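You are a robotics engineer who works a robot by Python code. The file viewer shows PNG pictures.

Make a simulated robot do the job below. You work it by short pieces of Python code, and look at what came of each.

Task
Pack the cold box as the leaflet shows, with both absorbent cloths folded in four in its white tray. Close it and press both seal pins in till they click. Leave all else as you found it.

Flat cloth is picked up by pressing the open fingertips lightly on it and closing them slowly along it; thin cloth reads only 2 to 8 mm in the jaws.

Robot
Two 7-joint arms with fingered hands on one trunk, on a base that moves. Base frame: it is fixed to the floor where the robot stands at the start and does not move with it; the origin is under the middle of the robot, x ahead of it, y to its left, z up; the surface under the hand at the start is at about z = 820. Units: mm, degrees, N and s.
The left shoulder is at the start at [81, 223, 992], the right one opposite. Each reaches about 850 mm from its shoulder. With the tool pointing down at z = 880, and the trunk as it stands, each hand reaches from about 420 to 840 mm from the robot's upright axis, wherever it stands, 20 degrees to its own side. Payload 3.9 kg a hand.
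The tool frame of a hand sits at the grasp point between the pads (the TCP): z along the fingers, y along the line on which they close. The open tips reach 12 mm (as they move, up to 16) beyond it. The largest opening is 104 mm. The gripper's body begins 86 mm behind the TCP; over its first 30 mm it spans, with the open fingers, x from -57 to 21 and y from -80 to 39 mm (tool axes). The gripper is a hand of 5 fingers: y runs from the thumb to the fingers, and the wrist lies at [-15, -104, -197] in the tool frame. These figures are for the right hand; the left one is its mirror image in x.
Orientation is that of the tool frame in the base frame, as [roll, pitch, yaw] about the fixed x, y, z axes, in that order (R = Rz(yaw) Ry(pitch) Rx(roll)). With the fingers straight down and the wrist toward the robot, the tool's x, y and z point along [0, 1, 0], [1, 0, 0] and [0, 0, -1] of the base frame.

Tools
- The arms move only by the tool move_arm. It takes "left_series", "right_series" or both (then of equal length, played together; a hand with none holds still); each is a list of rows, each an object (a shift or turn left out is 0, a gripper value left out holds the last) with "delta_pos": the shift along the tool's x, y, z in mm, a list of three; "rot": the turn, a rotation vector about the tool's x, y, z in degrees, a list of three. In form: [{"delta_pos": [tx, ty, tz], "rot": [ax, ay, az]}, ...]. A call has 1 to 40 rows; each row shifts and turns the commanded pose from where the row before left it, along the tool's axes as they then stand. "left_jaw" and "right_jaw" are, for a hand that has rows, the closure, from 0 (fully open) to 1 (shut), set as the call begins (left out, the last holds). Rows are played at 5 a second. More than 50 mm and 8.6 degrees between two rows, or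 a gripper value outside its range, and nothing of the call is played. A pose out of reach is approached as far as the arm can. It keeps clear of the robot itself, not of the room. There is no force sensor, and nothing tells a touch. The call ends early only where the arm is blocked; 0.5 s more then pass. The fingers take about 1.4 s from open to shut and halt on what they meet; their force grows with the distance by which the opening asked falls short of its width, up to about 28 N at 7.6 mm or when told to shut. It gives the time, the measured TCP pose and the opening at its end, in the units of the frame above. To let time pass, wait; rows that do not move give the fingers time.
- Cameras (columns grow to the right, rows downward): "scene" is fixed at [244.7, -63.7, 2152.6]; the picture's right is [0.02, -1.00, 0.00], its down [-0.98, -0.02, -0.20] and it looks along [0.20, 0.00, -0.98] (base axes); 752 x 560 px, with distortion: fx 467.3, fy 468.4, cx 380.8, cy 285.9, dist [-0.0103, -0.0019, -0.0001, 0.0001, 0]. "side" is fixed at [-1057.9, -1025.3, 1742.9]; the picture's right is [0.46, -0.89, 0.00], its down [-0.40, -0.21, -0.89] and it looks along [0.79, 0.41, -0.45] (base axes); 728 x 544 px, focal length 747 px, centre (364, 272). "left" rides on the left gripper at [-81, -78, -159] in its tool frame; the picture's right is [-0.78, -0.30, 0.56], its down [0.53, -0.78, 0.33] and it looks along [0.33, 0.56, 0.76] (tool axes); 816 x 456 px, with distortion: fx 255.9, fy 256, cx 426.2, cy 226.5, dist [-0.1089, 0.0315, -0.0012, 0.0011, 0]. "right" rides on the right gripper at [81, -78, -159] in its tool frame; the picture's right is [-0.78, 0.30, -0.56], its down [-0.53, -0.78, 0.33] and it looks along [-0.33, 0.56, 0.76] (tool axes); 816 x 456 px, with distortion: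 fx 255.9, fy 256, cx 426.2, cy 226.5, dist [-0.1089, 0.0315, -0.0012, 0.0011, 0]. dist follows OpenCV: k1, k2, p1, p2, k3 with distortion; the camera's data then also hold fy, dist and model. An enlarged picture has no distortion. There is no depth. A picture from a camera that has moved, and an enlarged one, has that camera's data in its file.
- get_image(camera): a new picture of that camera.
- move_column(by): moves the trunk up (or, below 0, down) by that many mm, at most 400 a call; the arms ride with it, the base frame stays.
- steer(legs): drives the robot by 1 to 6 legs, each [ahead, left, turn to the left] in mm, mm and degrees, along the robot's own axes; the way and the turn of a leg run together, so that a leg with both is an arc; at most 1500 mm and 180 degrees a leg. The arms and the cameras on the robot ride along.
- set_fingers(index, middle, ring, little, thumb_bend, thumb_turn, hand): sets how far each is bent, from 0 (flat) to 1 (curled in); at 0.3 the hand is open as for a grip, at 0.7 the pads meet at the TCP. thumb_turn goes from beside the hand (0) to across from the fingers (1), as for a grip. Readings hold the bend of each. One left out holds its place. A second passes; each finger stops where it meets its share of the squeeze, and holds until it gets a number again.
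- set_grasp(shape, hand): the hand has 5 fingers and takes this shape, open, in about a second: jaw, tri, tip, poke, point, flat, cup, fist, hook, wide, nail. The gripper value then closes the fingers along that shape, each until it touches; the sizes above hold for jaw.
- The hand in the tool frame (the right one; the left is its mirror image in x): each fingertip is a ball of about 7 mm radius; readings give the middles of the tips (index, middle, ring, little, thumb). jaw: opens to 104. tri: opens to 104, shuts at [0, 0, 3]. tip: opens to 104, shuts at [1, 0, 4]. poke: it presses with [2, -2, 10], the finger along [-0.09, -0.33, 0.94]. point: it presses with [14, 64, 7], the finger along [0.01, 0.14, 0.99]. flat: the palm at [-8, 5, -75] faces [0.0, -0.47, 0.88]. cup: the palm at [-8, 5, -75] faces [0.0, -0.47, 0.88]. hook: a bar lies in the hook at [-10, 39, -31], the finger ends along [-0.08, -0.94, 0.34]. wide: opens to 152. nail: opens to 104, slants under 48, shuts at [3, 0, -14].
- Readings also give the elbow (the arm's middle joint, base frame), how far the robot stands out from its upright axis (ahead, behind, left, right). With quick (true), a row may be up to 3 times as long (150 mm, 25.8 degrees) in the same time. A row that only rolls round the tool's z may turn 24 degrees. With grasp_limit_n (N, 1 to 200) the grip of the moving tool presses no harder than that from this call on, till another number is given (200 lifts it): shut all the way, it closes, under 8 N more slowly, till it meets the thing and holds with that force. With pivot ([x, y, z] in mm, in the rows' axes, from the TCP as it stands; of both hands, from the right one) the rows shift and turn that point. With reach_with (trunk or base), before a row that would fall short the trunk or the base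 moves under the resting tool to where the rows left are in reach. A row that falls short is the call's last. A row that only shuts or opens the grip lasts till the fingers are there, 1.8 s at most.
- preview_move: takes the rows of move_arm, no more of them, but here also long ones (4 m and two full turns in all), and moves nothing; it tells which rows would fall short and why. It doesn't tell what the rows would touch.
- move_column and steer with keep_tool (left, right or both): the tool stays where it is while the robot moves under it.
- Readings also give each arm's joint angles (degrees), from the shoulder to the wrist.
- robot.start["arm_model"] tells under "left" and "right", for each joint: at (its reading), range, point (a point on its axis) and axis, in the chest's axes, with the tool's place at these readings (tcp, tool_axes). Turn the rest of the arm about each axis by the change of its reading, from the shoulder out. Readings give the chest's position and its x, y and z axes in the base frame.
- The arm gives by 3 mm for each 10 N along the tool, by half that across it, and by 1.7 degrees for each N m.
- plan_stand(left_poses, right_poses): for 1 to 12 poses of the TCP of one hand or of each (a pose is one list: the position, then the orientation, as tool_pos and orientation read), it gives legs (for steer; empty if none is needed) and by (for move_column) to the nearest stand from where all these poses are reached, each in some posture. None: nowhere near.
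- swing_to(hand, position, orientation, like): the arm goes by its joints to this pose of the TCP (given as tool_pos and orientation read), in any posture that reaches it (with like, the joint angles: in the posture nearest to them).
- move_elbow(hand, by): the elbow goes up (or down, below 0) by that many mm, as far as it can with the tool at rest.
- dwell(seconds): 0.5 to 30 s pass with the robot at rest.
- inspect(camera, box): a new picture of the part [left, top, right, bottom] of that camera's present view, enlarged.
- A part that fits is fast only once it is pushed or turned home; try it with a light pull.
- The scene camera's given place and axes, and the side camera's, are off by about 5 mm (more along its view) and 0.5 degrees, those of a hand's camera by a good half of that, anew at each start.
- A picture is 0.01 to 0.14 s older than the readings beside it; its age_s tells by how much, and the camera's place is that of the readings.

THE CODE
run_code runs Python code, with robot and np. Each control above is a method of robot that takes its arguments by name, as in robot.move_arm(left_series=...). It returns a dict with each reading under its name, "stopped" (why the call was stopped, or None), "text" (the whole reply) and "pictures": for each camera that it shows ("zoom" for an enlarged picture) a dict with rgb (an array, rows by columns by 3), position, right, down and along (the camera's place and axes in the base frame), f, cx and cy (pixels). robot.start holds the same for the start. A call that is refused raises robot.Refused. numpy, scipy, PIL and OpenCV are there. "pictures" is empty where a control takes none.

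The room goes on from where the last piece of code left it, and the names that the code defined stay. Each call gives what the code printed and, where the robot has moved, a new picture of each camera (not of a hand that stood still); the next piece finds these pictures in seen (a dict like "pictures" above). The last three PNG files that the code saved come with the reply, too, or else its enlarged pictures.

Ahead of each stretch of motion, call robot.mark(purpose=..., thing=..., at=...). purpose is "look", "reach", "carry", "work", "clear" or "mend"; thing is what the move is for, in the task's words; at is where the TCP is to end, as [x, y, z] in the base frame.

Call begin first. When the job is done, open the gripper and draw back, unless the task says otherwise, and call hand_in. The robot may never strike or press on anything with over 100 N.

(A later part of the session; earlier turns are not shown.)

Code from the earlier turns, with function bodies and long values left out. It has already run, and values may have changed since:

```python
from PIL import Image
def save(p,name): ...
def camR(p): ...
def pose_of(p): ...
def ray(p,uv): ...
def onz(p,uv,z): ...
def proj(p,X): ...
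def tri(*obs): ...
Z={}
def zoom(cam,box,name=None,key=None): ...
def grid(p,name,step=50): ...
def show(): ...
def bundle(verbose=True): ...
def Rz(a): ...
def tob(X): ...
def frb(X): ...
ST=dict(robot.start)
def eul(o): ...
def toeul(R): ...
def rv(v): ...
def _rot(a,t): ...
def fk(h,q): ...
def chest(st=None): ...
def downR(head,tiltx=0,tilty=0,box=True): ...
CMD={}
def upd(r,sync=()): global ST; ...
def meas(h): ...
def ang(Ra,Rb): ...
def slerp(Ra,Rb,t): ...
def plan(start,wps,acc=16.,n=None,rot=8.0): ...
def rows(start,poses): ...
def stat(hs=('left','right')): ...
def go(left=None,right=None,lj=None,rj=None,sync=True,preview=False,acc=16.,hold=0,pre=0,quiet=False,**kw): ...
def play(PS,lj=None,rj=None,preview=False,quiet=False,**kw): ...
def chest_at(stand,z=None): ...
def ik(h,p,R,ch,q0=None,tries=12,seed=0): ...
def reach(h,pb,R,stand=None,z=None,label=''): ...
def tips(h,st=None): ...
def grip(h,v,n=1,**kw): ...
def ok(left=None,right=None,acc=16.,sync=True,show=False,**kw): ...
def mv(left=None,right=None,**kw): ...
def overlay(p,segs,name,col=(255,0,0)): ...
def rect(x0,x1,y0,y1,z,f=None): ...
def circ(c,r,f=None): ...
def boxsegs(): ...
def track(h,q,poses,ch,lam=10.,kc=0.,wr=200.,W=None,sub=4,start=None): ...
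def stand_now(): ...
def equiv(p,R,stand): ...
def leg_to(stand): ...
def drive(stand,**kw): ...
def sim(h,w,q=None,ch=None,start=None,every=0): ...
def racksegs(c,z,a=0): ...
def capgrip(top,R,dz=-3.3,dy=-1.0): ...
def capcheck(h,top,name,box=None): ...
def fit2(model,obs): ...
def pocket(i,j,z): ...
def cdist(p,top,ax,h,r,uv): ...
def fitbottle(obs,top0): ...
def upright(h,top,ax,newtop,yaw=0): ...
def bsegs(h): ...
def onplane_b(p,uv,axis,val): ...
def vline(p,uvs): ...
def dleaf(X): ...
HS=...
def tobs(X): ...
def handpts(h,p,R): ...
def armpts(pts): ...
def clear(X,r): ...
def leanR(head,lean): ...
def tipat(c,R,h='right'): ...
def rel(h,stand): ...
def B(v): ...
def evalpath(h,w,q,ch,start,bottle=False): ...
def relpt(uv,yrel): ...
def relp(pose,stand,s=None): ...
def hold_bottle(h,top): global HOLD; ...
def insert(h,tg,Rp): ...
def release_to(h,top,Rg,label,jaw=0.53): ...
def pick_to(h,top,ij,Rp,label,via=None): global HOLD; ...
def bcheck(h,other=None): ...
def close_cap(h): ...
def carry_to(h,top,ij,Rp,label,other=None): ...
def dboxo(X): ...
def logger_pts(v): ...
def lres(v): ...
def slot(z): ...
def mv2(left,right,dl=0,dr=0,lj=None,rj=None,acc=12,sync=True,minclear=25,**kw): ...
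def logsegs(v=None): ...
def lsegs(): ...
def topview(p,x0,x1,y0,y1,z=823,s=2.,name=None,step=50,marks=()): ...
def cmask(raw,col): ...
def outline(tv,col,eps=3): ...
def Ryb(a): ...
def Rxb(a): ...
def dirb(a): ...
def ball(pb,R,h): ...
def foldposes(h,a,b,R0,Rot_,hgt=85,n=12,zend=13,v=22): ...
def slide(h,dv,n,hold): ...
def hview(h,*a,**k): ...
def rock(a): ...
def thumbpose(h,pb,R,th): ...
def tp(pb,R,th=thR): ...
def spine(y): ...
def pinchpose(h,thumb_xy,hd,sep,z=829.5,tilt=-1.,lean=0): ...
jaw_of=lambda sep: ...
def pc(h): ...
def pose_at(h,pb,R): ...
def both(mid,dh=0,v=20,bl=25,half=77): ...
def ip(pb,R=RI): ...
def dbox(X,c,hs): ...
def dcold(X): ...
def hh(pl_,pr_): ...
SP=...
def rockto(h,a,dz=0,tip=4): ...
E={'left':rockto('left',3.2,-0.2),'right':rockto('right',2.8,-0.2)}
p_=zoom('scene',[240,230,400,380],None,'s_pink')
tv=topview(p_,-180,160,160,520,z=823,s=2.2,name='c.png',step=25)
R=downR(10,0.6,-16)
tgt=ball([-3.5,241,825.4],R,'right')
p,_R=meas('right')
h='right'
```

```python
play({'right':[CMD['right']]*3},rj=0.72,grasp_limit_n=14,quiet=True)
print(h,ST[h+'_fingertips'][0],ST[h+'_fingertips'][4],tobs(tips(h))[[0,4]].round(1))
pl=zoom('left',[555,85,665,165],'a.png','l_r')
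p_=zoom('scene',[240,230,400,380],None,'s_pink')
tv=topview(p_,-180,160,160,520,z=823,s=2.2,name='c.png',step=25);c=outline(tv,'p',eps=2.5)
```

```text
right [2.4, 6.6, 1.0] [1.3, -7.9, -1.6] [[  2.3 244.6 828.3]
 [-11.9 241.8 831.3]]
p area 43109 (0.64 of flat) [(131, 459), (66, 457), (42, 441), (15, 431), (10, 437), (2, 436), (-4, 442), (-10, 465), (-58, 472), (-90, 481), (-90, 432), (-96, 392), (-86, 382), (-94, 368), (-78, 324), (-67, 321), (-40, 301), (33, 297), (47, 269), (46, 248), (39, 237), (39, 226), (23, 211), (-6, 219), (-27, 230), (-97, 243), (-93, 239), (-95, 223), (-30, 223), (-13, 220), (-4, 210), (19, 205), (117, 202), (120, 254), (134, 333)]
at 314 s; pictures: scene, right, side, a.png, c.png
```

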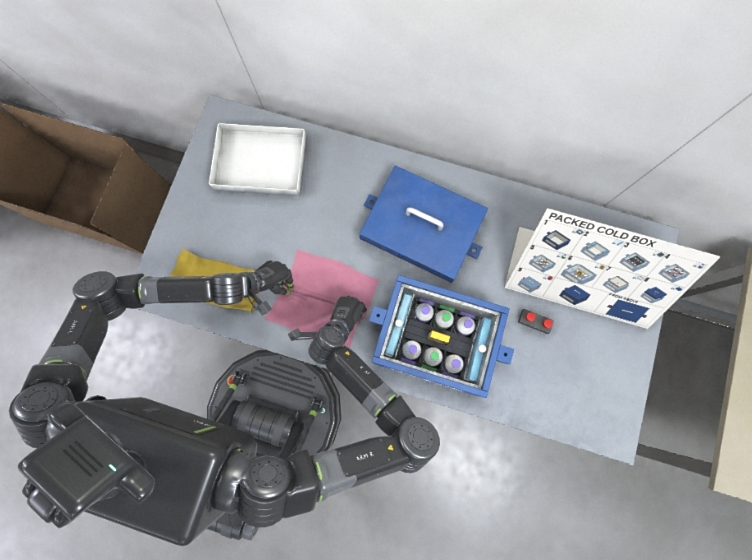

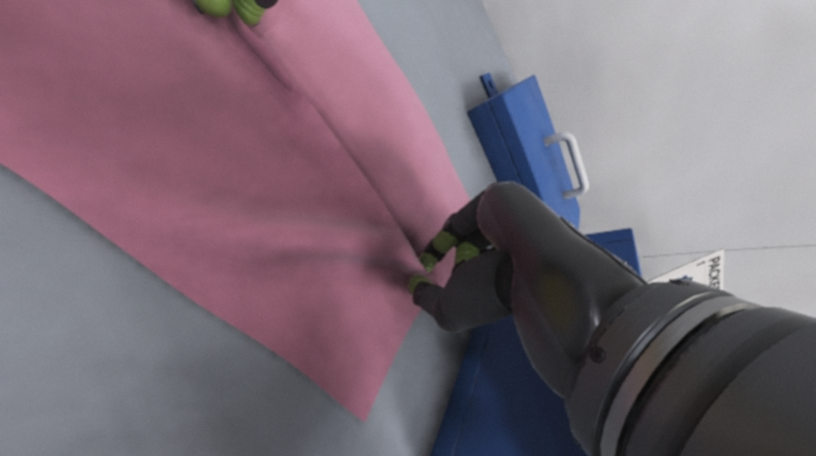

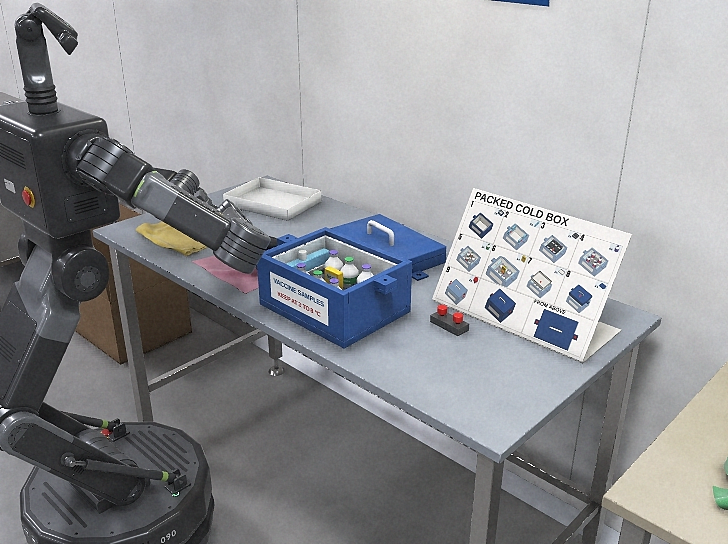

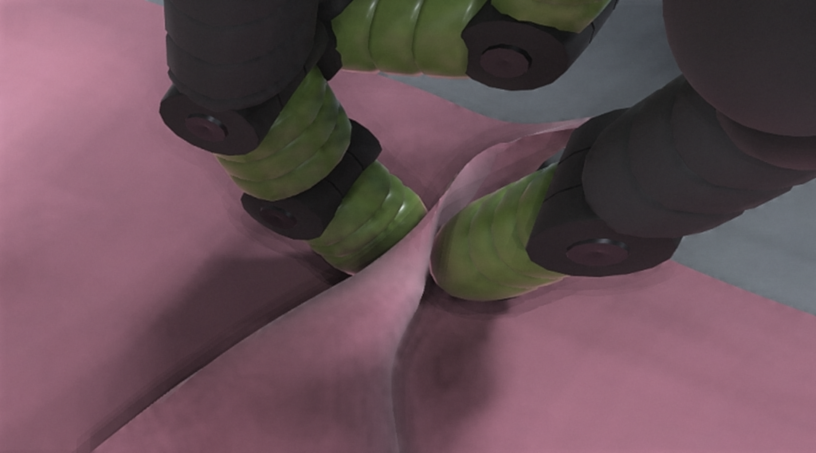

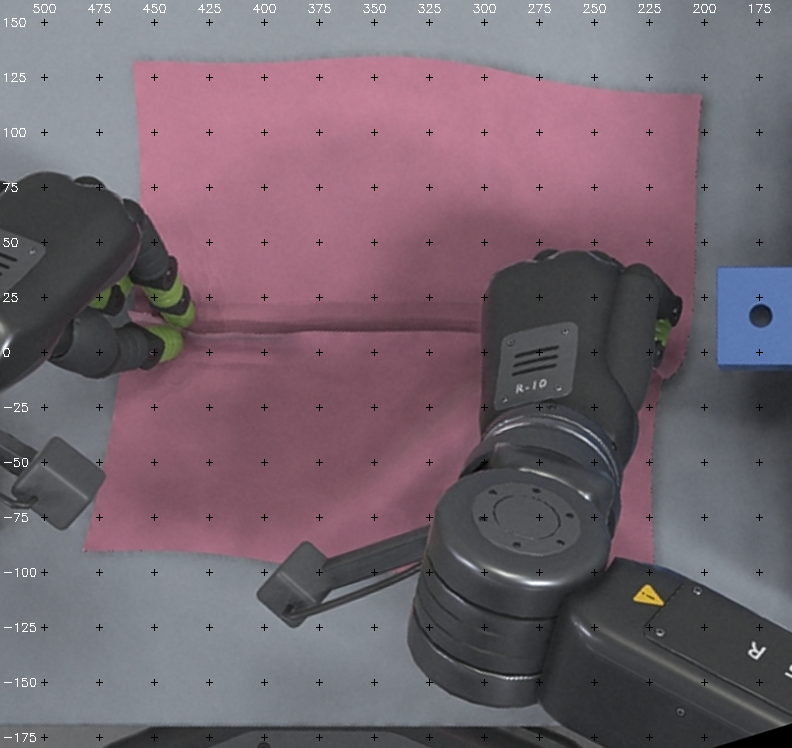

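```python
play({'right':[(CMD['right'][0]+[0,0,1.5],CMD['right'][1])]*2},rj=1.0,grasp_limit_n=8,quiet=True)
for h in SP:print(h,ST[h+'_fingertips'][0],ST[h+'_fingertips'][4],tobs(tips(h))[[0,4]].round(1))
pr=dict(robot.get_image(camera='right')['pictures']['right']);pr['name']='right'
pl=dict(robot.get_image(camera='left')['pictures']['left']);pl['name']='left'
tv=topview(pl,-180,160,160,520,z=823,s=2.2,name='a.png',step=25,marks=[pc('left'),pc('right')]);c=outline(tv,'p',eps=2)
tv=topview(pr,-180,160,160,520,z=823,s=2.2,name='b.png',step=25,marks=[pc('left'),pc('right')]);c=outline(tv,'p',eps=2)
```

```text
left [-0.2, 5.2, 3.2] [-0.5, -9.8, 3.7] [[ 18.3 437.7 829.5]
 [  4.2 442.6 829.6]]
right [2.1, 6.7, 1.4] [1.0, -8.2, 1.0] [[  2.5 244.6 829.4]
 [-12.  241.1 830.2]]
p area 50669 (0.75 of flat) [(131, 429), (19, 429), (13, 435), (5, 435), (-2, 441), (2, 462), (-89, 482), (-90, 426), (-98, 362), (-98, 286), (-103, 223), (-27, 222), (-24, 227), (-17, 226), (-20, 233), (-16, 242), (-8, 244), (1, 235), (3, 245), (8, 248), (14, 245), (18, 239), (25, 240), (34, 235), (39, 228), (50, 227), (68, 205), (118, 202), (119, 243), (130, 294), (135, 338)]
p area 46482 (0.69 of flat) [(130, 439), (49, 445), (21, 432), (16, 434), (16, 441), (2, 439), (-2, 448), (-56, 443), (-93, 405), (-99, 362), (-98, 290), (-104, 224), (-48, 225), (-17, 222), (-18, 230), (-7, 232), (-17, 237), (-15, 244), (-7, 246), (4, 236), (9, 247), (12, 249), (23, 244), (35, 245), (54, 239), (68, 238), (88, 230), (116, 223), (120, 271), (128, 295), (131, 318)]
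at 315 s; pictures: scene, right, side, a.png, b.png
```

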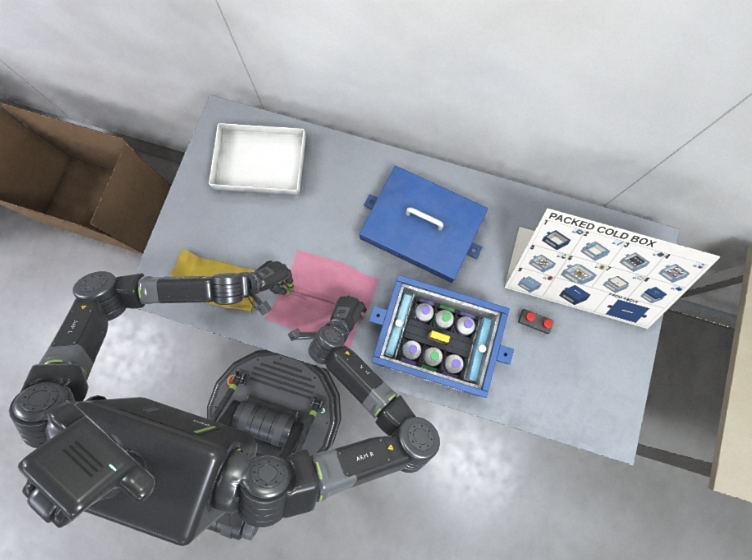

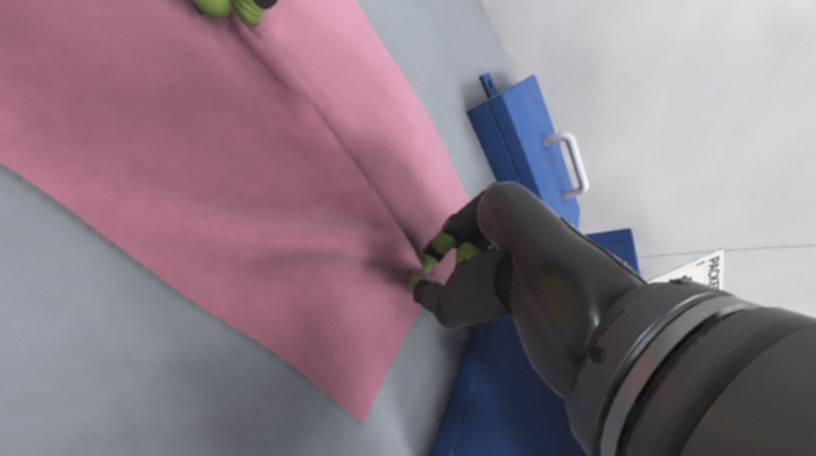

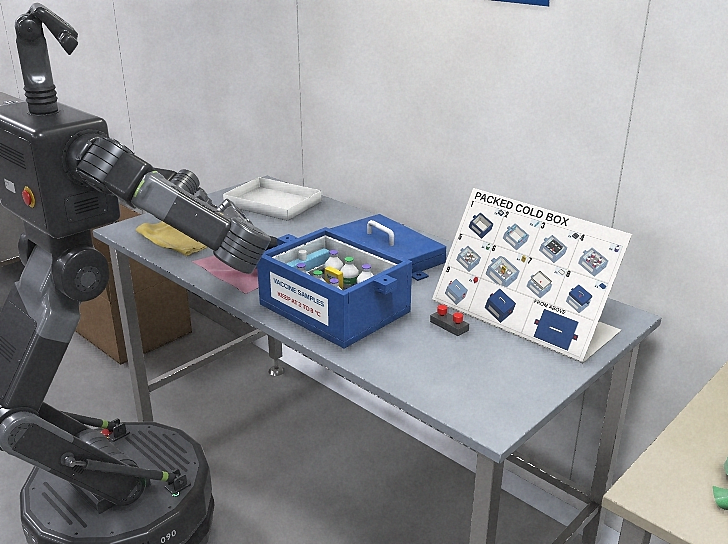

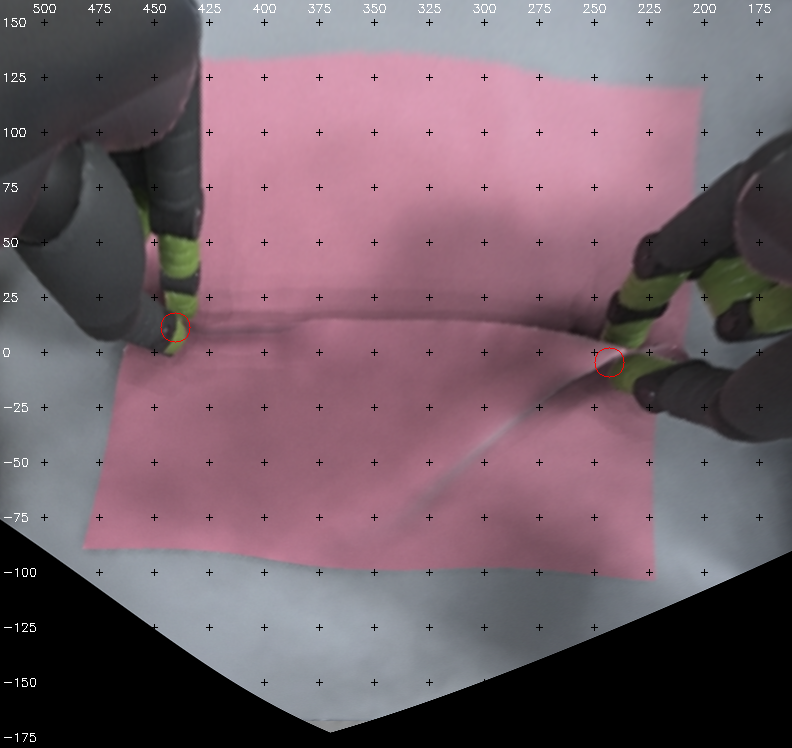

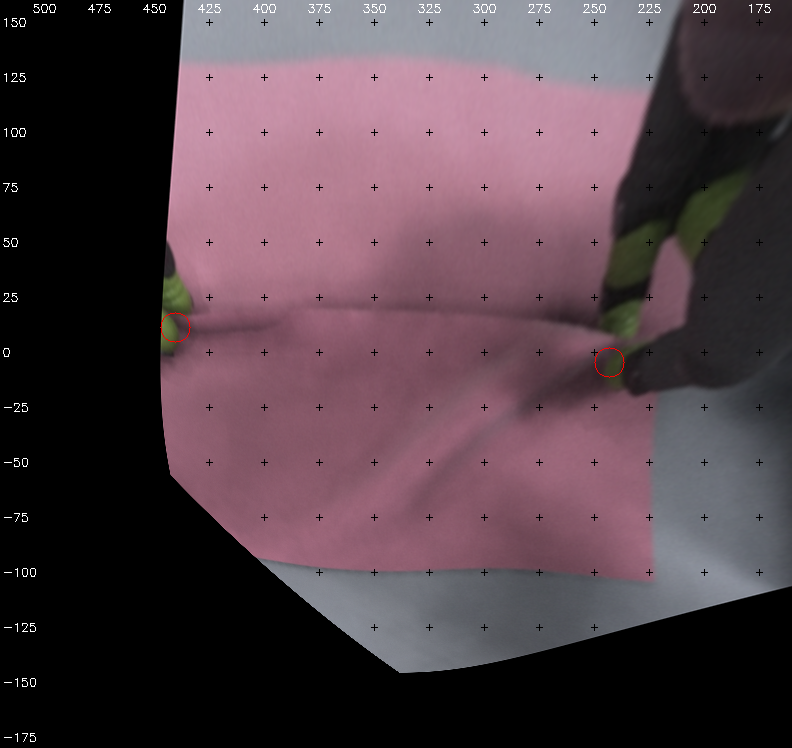

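```python
A={h:pc(h) for h in SP};RU={'left':Rz(4)@downR(-20,0,-16),'right':Rz(4)@downR(10,0,-16)}
def both(mid,dh=0,v=20,bl=25,half=99.3):
    o={}
    for h,s in(('left',1),('right',-1)):
        R=Rz(dh)@RU[h];o[h]=(pose_at(h,np.array(mid,float)+[0,s*half,0],R),R,v,bl)
    return o
P0={h:(pose_at(h,A[h]+[6,10,45],meas(h)[1]),meas(h)[1],16,25) for h in SP}
PW=[P0,both((38,366,956),0,22)]
for h in SP:
    ps=plan(meas(h),[w[h] for w in PW],8);print(h,min((dcold(handpts(h,*a)[0])-HS[:,3]).min() for a in ps))
robot.mark(purpose='work',thing='pink absorbent cloth (first fold)',at=[float(x) for x in PW[-1]['right'][0]])
mv2([w['left'] for w in PW],[w['right'] for w in PW],acc=8,minclear=15)
for h in SP:print(h,ST[h+'_fingertips'][0],ST[h+'_fingertips'][4])
ps=zoom('side',[170,190,300,300],'c.png','sf2')
p_=zoom('scene',[260,230,400,340],'a.png','s_pink')
```

```text
left 228.29398801505778
right 22.64649790378146
rows 9 hand-hand clearance 47
left base [518.  217.8 953.8] box [ 41.  465.5 953.8] ori [-179.7   16.4   57.6] | off cmd [ 0.3 -0.5 -5.4] 0.6 deg | w 0.0 tip [0.67, 0.98, 0.99, 1.0, 0.7, 1.0] 
   q [60.3, 28.0, -70.6, 108.7, 41.7, -69.9, 65.1] elbow(box) [-139.1  843.5 1087. ]
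right base [461.7  26.  956.1] box [ 40.2 265.6 956.1] ori [-180.    15.9   87.5] | off cmd [ 1.1 -0.5 -1.5] 0.4 deg | w 7.9 tip [0.7, 0.98, 1.0, 1.0, 0.68, 1.0] 
   q [58.1, 51.4, -67.3, 121.7, 33.7, -83.7, 45.5] elbow(box) [-217.4   16.2 1120. ]
t 317.8 robot(box) [-419.6  484.8] -0.5 chest [59.8, 370.2, 1230.9] stopped None
left [-0.2, 5.2, 3.2] [0.4, -9.9, 3.3]
right [0.5, 7.5, 3.2] [-0.6, -8.0, 2.4]
at 319 s; pictures: scene, right, left, side, c.png, a.png
```

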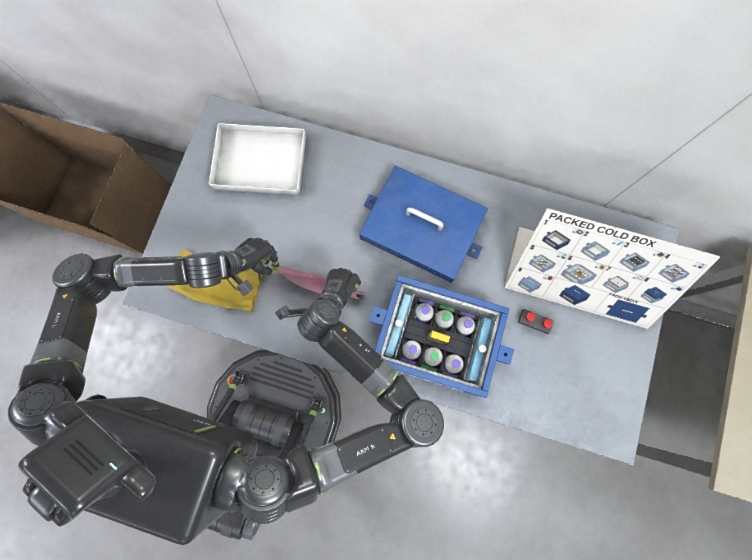

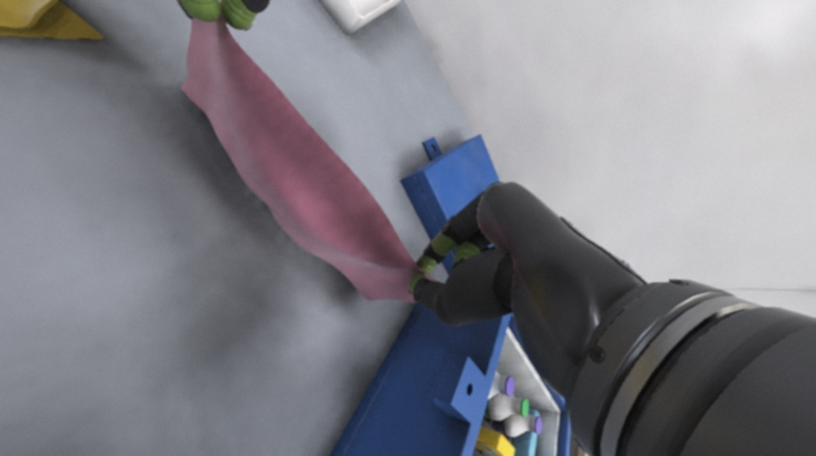

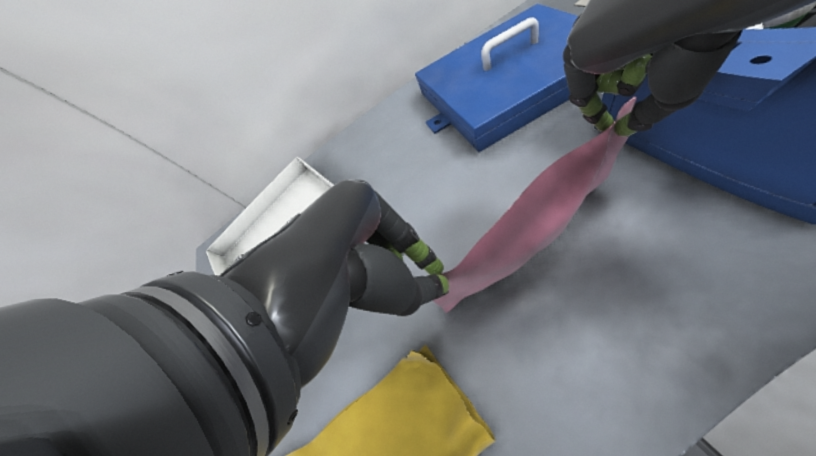

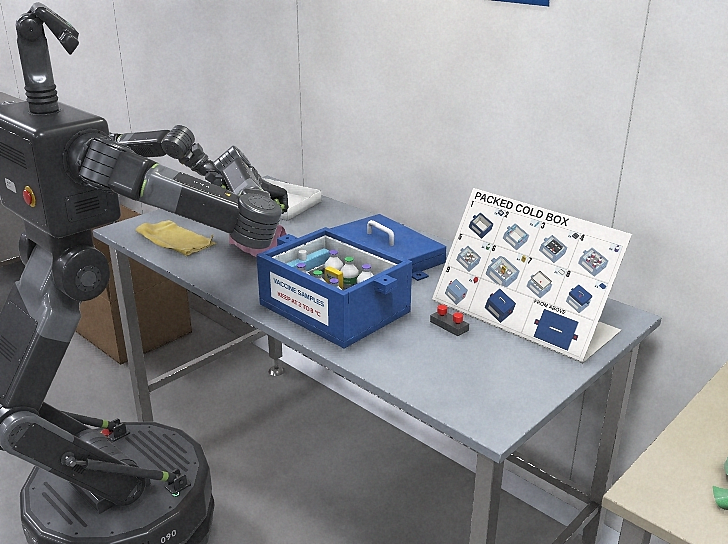

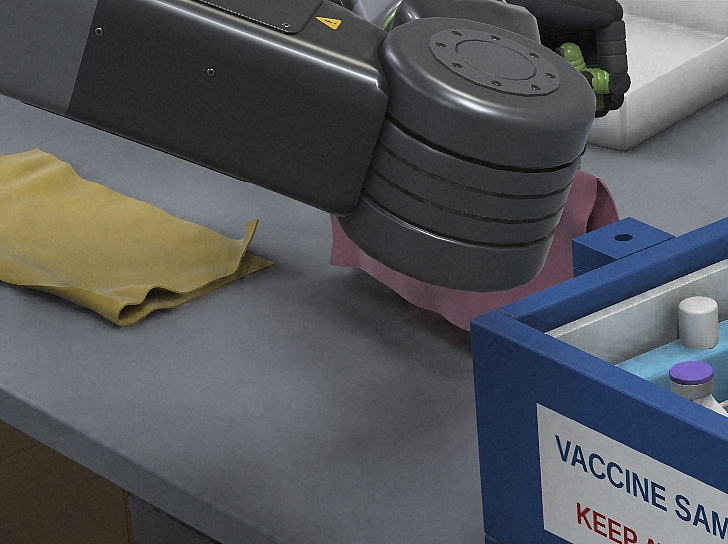

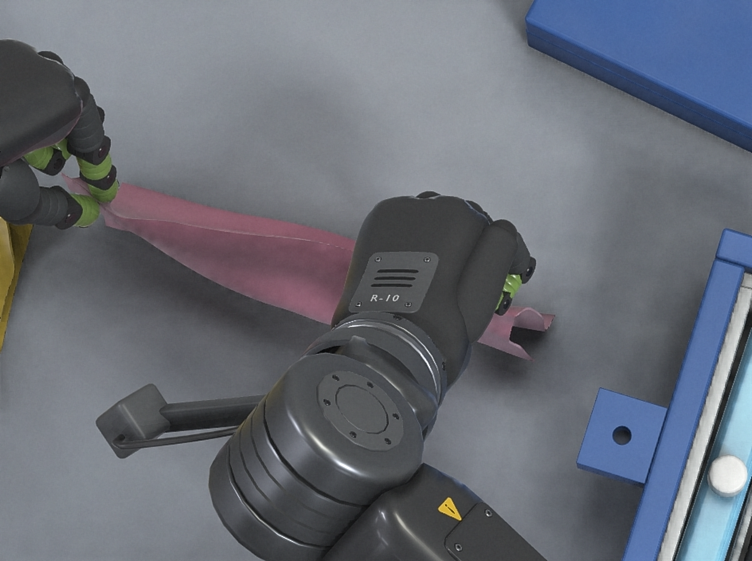

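```python
PW=[both((-5,366,933),0,14),both((-55,366,890),0,14),both((-88,366,857),0,12,12),both((-110,366,838),0,10,8)]
for h in SP:
    ps=plan(meas(h),[w[h] for w in PW],8);print(h,min((dcold(handpts(h,*a)[0])-HS[:,3]).min() for a in ps))
    o=sim(h,[w[h] for w in PW]);print(min((dcold(armpts(a[1])[0])-armpts(a[1])[1]).min() for a in o))
robot.mark(purpose='carry',thing='pink absorbent cloth (lay it down folded)',at=[float(x) for x in PW[-1]['right'][0]])
mv2([w['left'] for w in PW],[w['right'] for w in PW],acc=8,minclear=15)
ps=zoom('side',[150,200,290,305],'c.png','sf2')
p_=zoom('scene',[240,250,390,370],'a.png','s_pink')
```

```text
left 258.49106450044616
 sim left 15 [ 40.  32. -83. 124.  11. -72.  81.] elb [-214.  862. 1009.] wr [-189.  560. 1027.] err 0.0
  max err 0.0 min elbow z 1009 min margin [106.  51.  64.  20. 123.  42.  91.]
360.72927128448185
right 42.33014730601565
 sim right 15 [ 35.  59. -81. 137.   3. -81.  63.] elb [-299.   -8. 1080.] wr [-221.  281. 1034.] err 0.0
  max err 0.1 min elbow z 1080 min margin [101.  75.  66.   7. 131.  31. 109.]
110.32883598736092
rows 17 hand-hand clearance 41
left base [375.5 258.8 840.9] box [-107.3  465.3  840.9] ori [-179.8   15.6   58.1] | off cmd [ 0.2 -0.2 -0.3] 0.5 deg | w 0.0 tip [0.67, 0.98, 0.99, 1.0, 0.7, 1.0] 
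   q [40.5, 31.5, -83.2, 124.5, 11.5, -72.3, 81.0] elbow(box) [-211.9  861.  1010. ]
right base [317.4  67.9 841.2] box [-110.1  265.7  841.2] ori [-179.9   16.4   88. ] | off cmd [-0.6 -1.7  0.5] 0.4 deg | w 7.9 tip [0.7, 0.98, 1.0, 1.0, 0.68, 1.0] 
   q [34.9, 58.8, -80.2, 137.1, 2.7, -82.1, 62.9] elbow(box) [-298.7   -8.4 1079. ]
t 323.3 robot(box) [-419.6  484.8] -0.5 chest [58.3, 370.6, 1230.5] stopped None
at 324 s; pictures: scene, right, left, side, c.png, a.png
```

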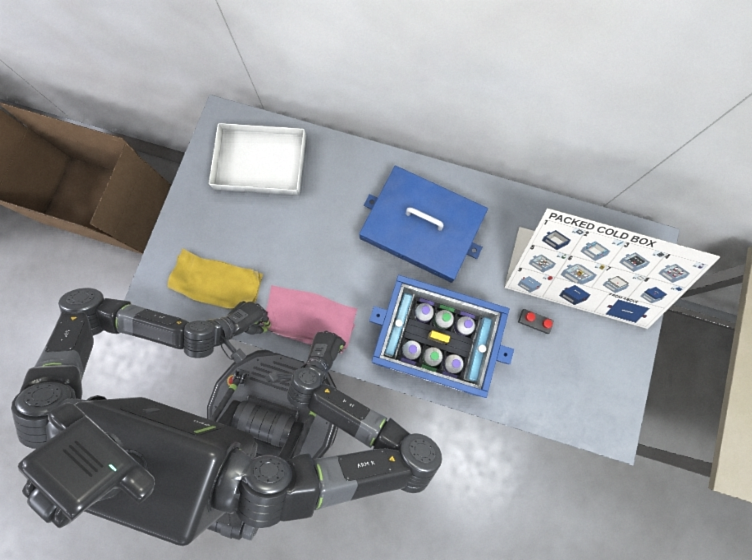

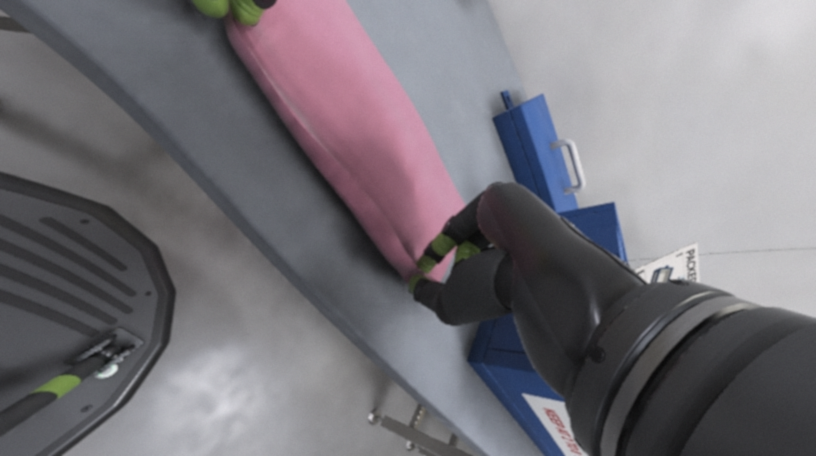

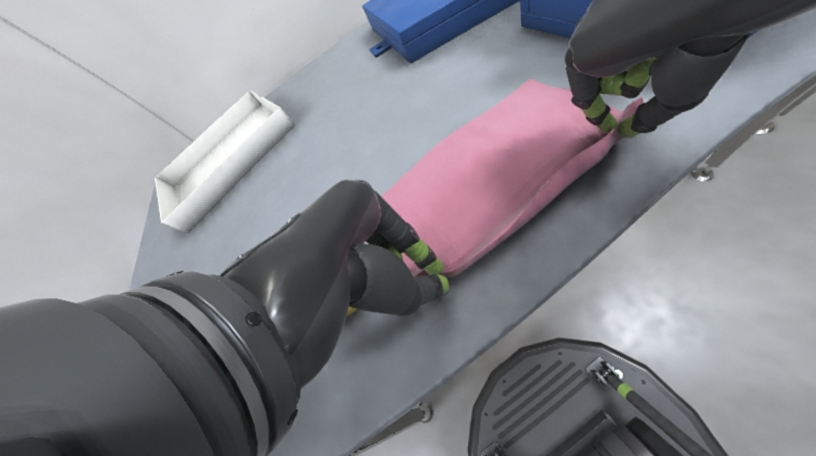

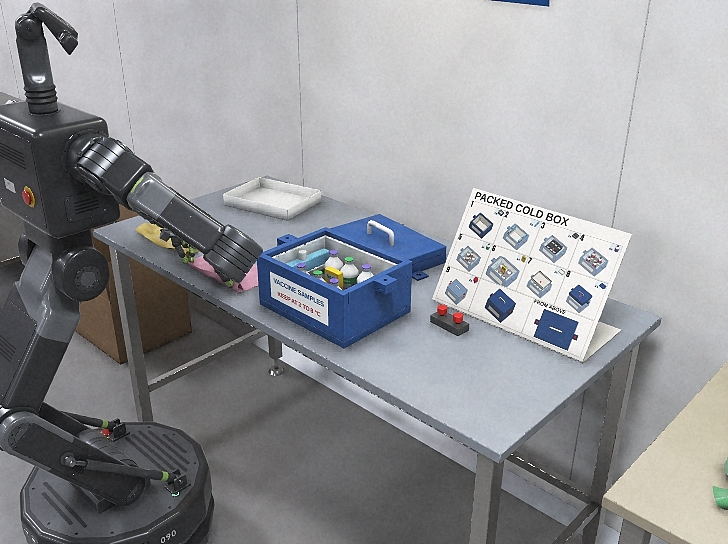

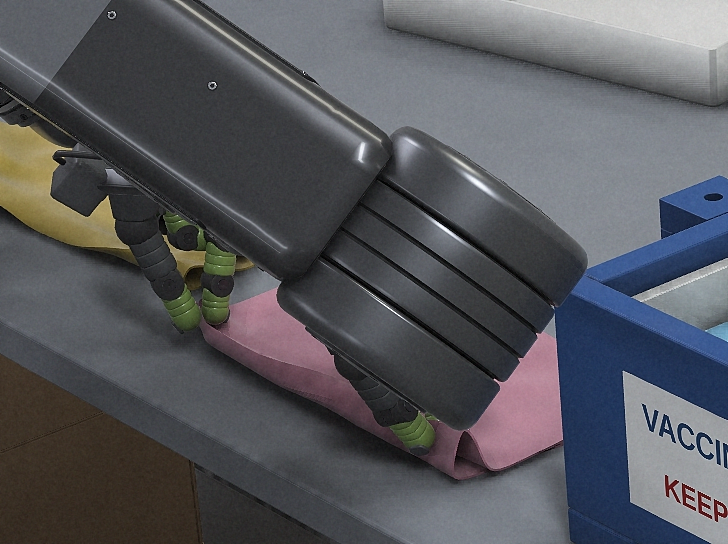

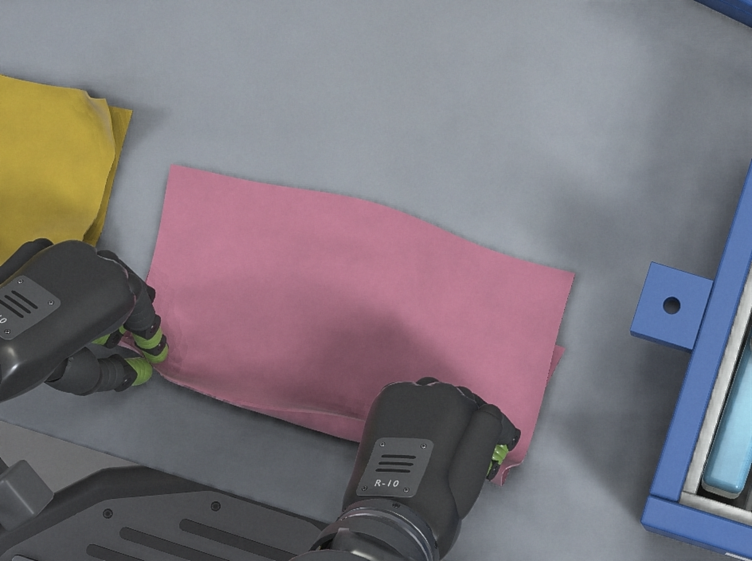

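```python
p_=zoom('scene',[325,290,375,355],'a.png','s_pink2')
p_=Z['s_pink']
tv=topview(p_,-150,80,200,530,z=824,s=2.4,name='c.png',step=25);c=outline(tv,'p',eps=1.5)
ps=zoom('side',[225,265,265,295],'b.png','sf2')
```

```text
p area 29609 (0.44 of flat) [(8, 495), (-44, 487), (-66, 486), (-69, 479), (-77, 478), (-99, 459), (-106, 458), (-111, 463), (-114, 459), (-117, 448), (-119, 419), (-118, 329), (-94, 329), (-84, 327), (-79, 323), (-74, 308), (-69, 303), (-69, 278), (-74, 264), (-74, 257), (-85, 239), (-91, 239), (-108, 244), (-116, 244), (-116, 239), (-106, 239), (-101, 233), (-95, 231), (-56, 233), (-28, 229), (-26, 235), (17, 237), (16, 294), (22, 347), (23, 374)]
at 324 s; pictures: a.png, c.png, b.png
```

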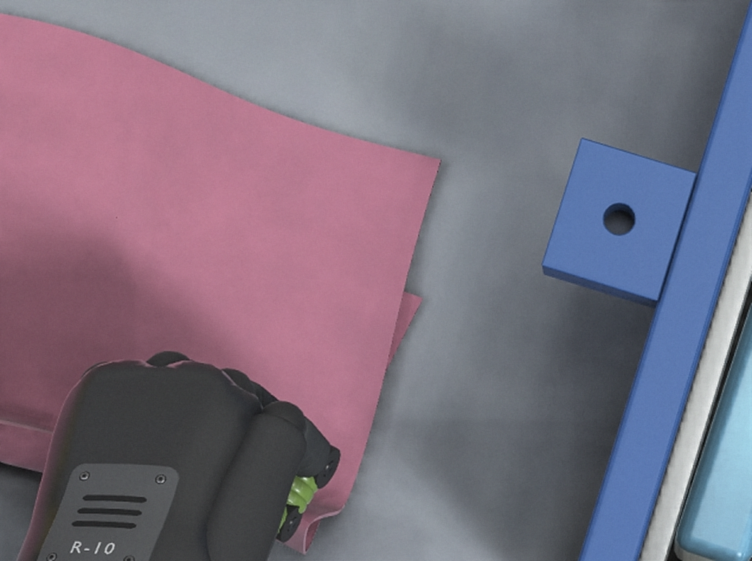

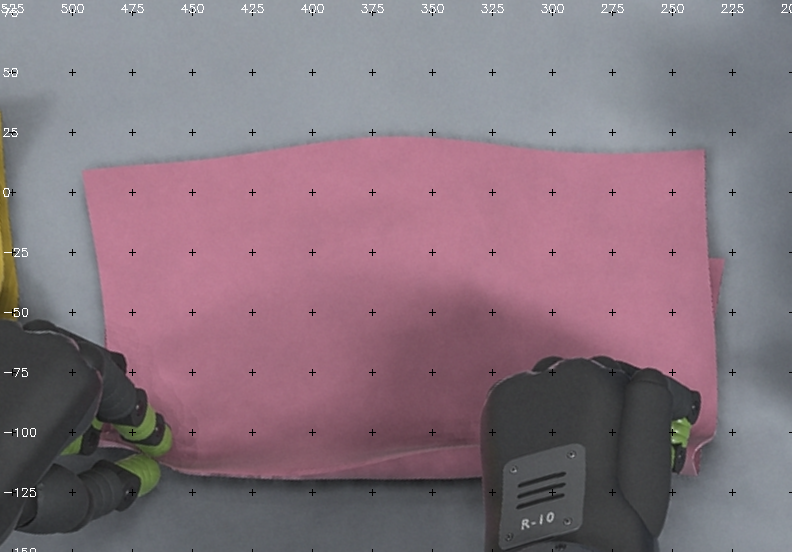

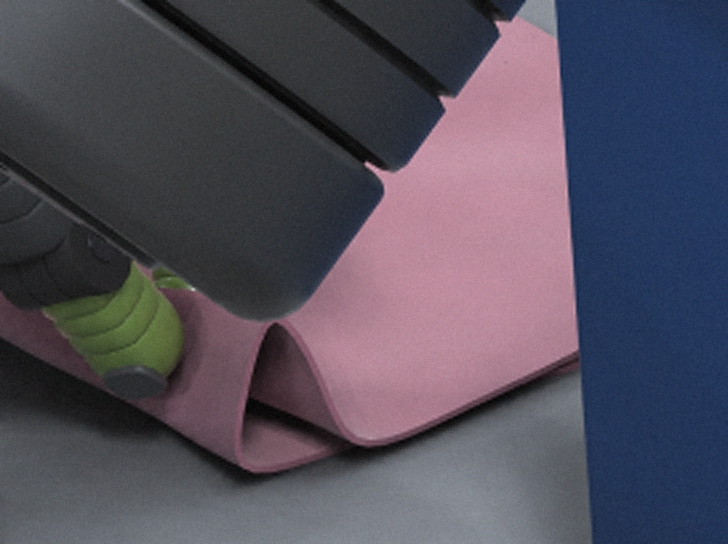

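```python
PW=[both((-78,366,895),0,22),both((-50,366,985),0,22,22),both((0,366,946),0,15),both((50,366,898),0,14),both((85,366,858),0,12,12),both((106,366,838),0,10,8)]
for h in SP:
    ps=plan(meas(h),[w[h] for w in PW],8);print(h,min((dcold(handpts(h,*a)[0])-HS[:,3]).min() for a in ps))
    o=sim(h,[w[h] for w in PW]);print(min((dcold(armpts(a[1])[0])-armpts(a[1])[1]).min() for a in o))
robot.mark(purpose='mend',thing='pink absorbent cloth (even out the fold)',at=[float(x) for x in PW[-1]['right'][0]])
mv2([w['left'] for w in PW],[w['right'] for w in PW],acc=8,minclear=15)
p_=zoom('scene',[250,230,400,350],'a.png','s_pink')
pl=zoom('left',[400,60,700,400],'b.png','l_now')
pr=zoom('right',[130,20,460,440],'c.png','r_now')
```

```text
left 243.50845533192125
 sim left 23 [ 55.  21. -74.  83.  39. -51.  54.] elb [-146.  808. 1052.] wr [  27.  560. 1027.] err 0.1
  max err 0.1 min elbow z 1014 min margin [108.  44.  65.  17. 125.  32.  92.]
332.77482202168346
right 45.81038652846144
 sim right 23 [ 51.  42. -72.  97.  24. -65.  42.] elb [-205.   57. 1074.] wr [  -5.  281. 1034.] err 0.1
  max err 0.1 min elbow z 1074 min margin [102.  65.  68.   3. 130.  23. 110.]
48.858301562935836
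rows 25 hand-hand clearance 45
left base [583.7 198.6 841.5] box [109.4 465.3 841.5] ori [179.7  16.1  57.9] | off cmd [ 0.9 -0.4  0.3] 0.3 deg | w 0.0 tip [0.67, 0.98, 0.99, 1.0, 0.7, 1.0] 
   q [54.3, 21.8, -73.8, 84.1, 38.1, -51.0, 55.1] elbow(box) [-146.2  810.2 1051. ]
right base [525.8  10.5 840.3] box [106.1 268.5 840.3] ori [-180.    15.8   88. ] | off cmd [ 0.3  0.9 -0.4] 0.2 deg | w 7.9 tip [0.7, 0.98, 1.0, 1.0, 0.68, 1.0] 
   q [52.0, 42.3, -72.8, 98.0, 24.3, -65.6, 43.1] elbow(box) [-202.5   54.8 1076. ]
t 329.9 robot(box) [-419.6  484.8] -0.5 chest [60.2, 370.1, 1230.3] stopped None
at 330 s; pictures: scene, right, left, side, a.png, b.png, c.png
```

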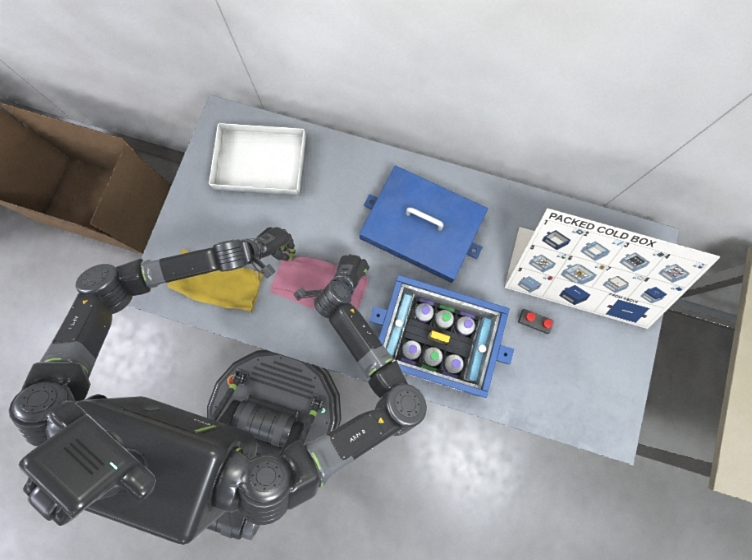

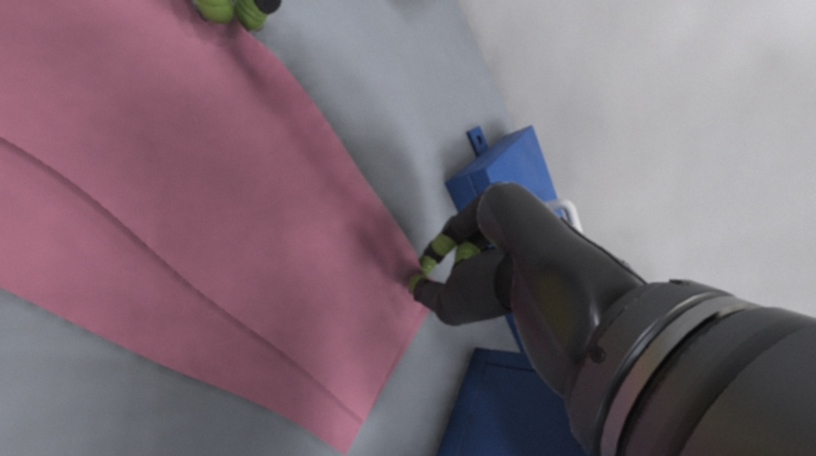

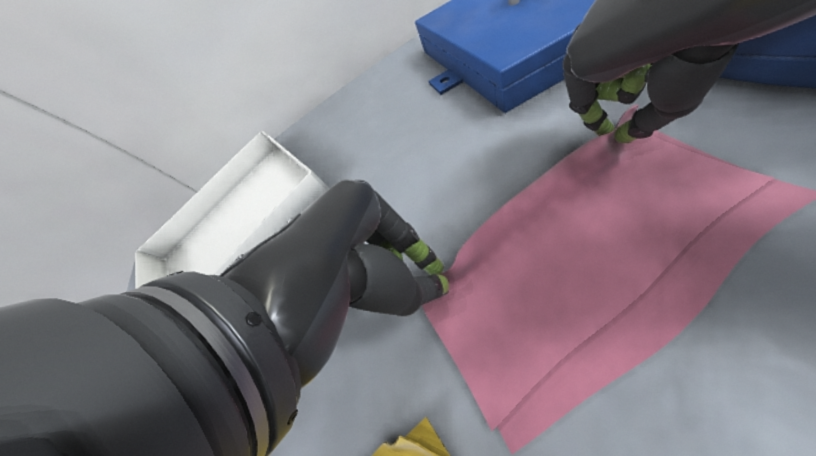

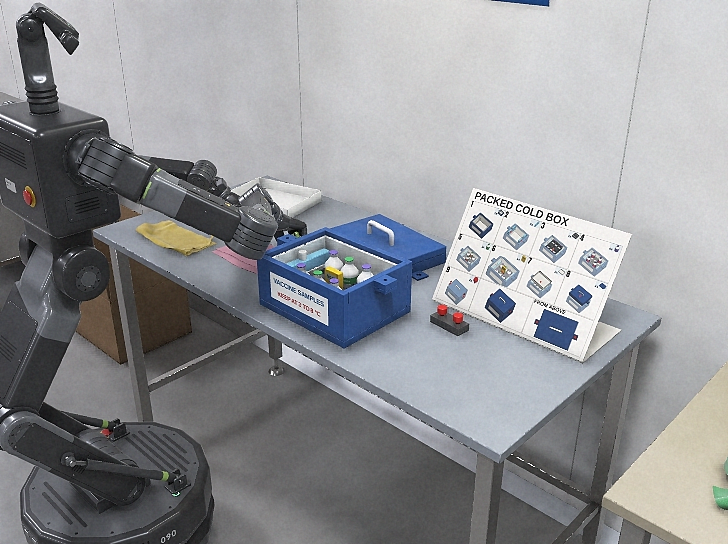

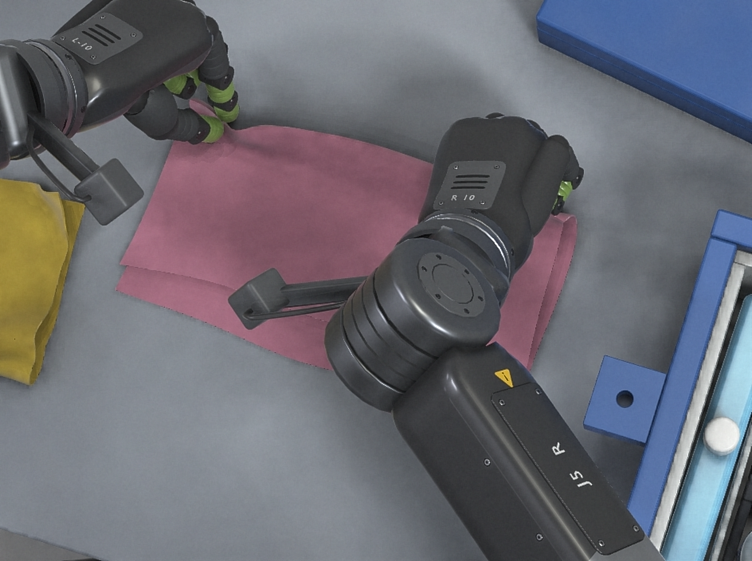

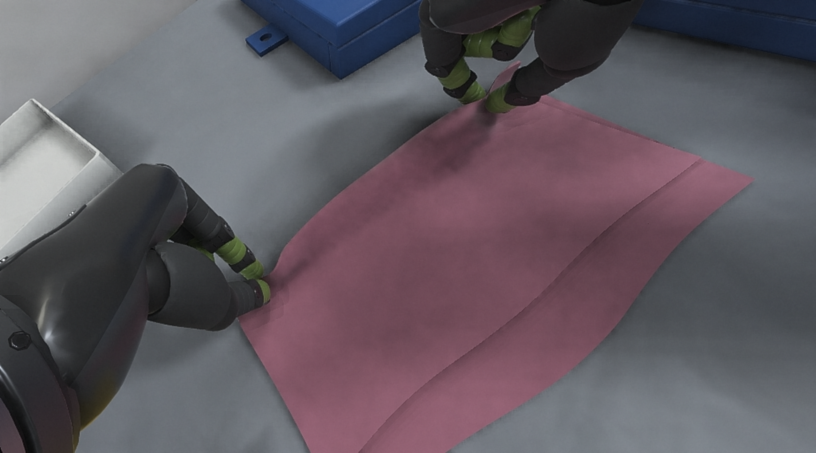

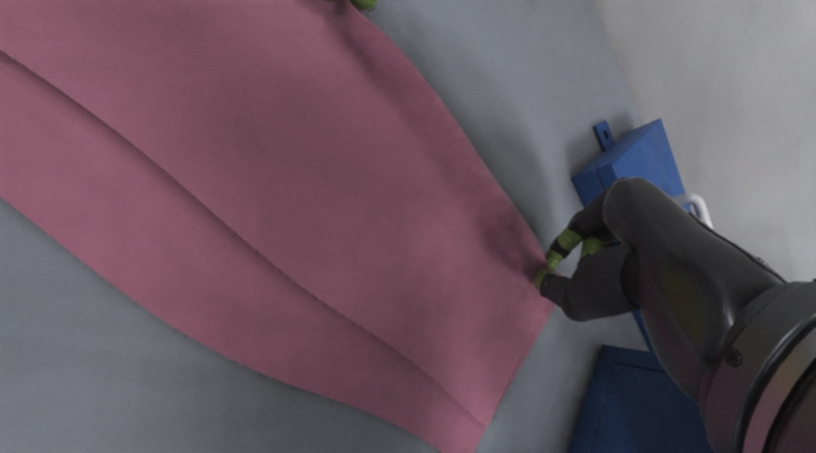

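```python
W={}
for h,s in(('left',1),('right',-1)):
    p,R=CMD[h];W[h]=[(p+B([3,0,5]),None,2.5,3),(p+B([0,12,85]),None,25)]
robot.mark(purpose='clear',thing='pink absorbent cloth',at=[float(x) for x in W['right'][-1][0]])
mv(left=W['left'],right=W['right'],lj=0.6,rj=0.6,grasp_limit_n=12,sync=False)
pl=dict(robot.get_image(camera='left')['pictures']['left']);pl['name']='left'
pr=dict(robot.get_image(camera='right')['pictures']['right']);pr['name']='right'
t2=topview(pl,-60,150,200,530,z=824,s=2.4,name='t2.png',step=25);outline(t2,'p',2)
t3=topview(pr,-60,150,200,530,z=824,s=2.4,name='t3.png',step=25)
Image.fromarray(np.vstack([np.array(Image.open('t%d.png'%i)) for i in(2,3)])).save('c.png')
Image.open('c.png').save('c.png')
```

```text
left base [585.8 211.  926.4] box [108.  477.8 926.4] ori [179.7  16.2  57.9] | off cmd [-0.4  0.5  0.2] 0.4 deg | w 41.8 tip [0.54, 0.93, 0.95, 0.96, 0.54, 1.0] 
   q [61.1, 25.9, -70.9, 93.5, 44.9, -60.4, 55.7] elbow(box) [-133.6  831.6 1088. ]
right base [529.2  22.7 925.6] box [105.9 281.1 925.6] ori [-180.    15.8   88. ] | off cmd [ 0.3  1.6 -0.1] 0.2 deg | w 40.3 tip [0.53, 0.93, 0.95, 0.96, 0.55, 1.0] 
   q [58.8, 42.9, -68.6, 105.4, 31.8, -76.6, 40.3] elbow(box) [-187.1   52.  1104. ]
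t 332.1 robot(box) [-419.6  484.8] -0.5 chest [60.4, 370.2, 1230.9] stopped None
p area 35725 (0.53 of flat) [(125, 486), (111, 481), (96, 492), (8, 497), (4, 494), (-10, 495), (-19, 373), (-10, 289), (-10, 237), (112, 234), (124, 228), (126, 296), (124, 345), (127, 396)]
at 332 s; pictures: scene, right, left, side, t2.png, t3.png, c.png
```

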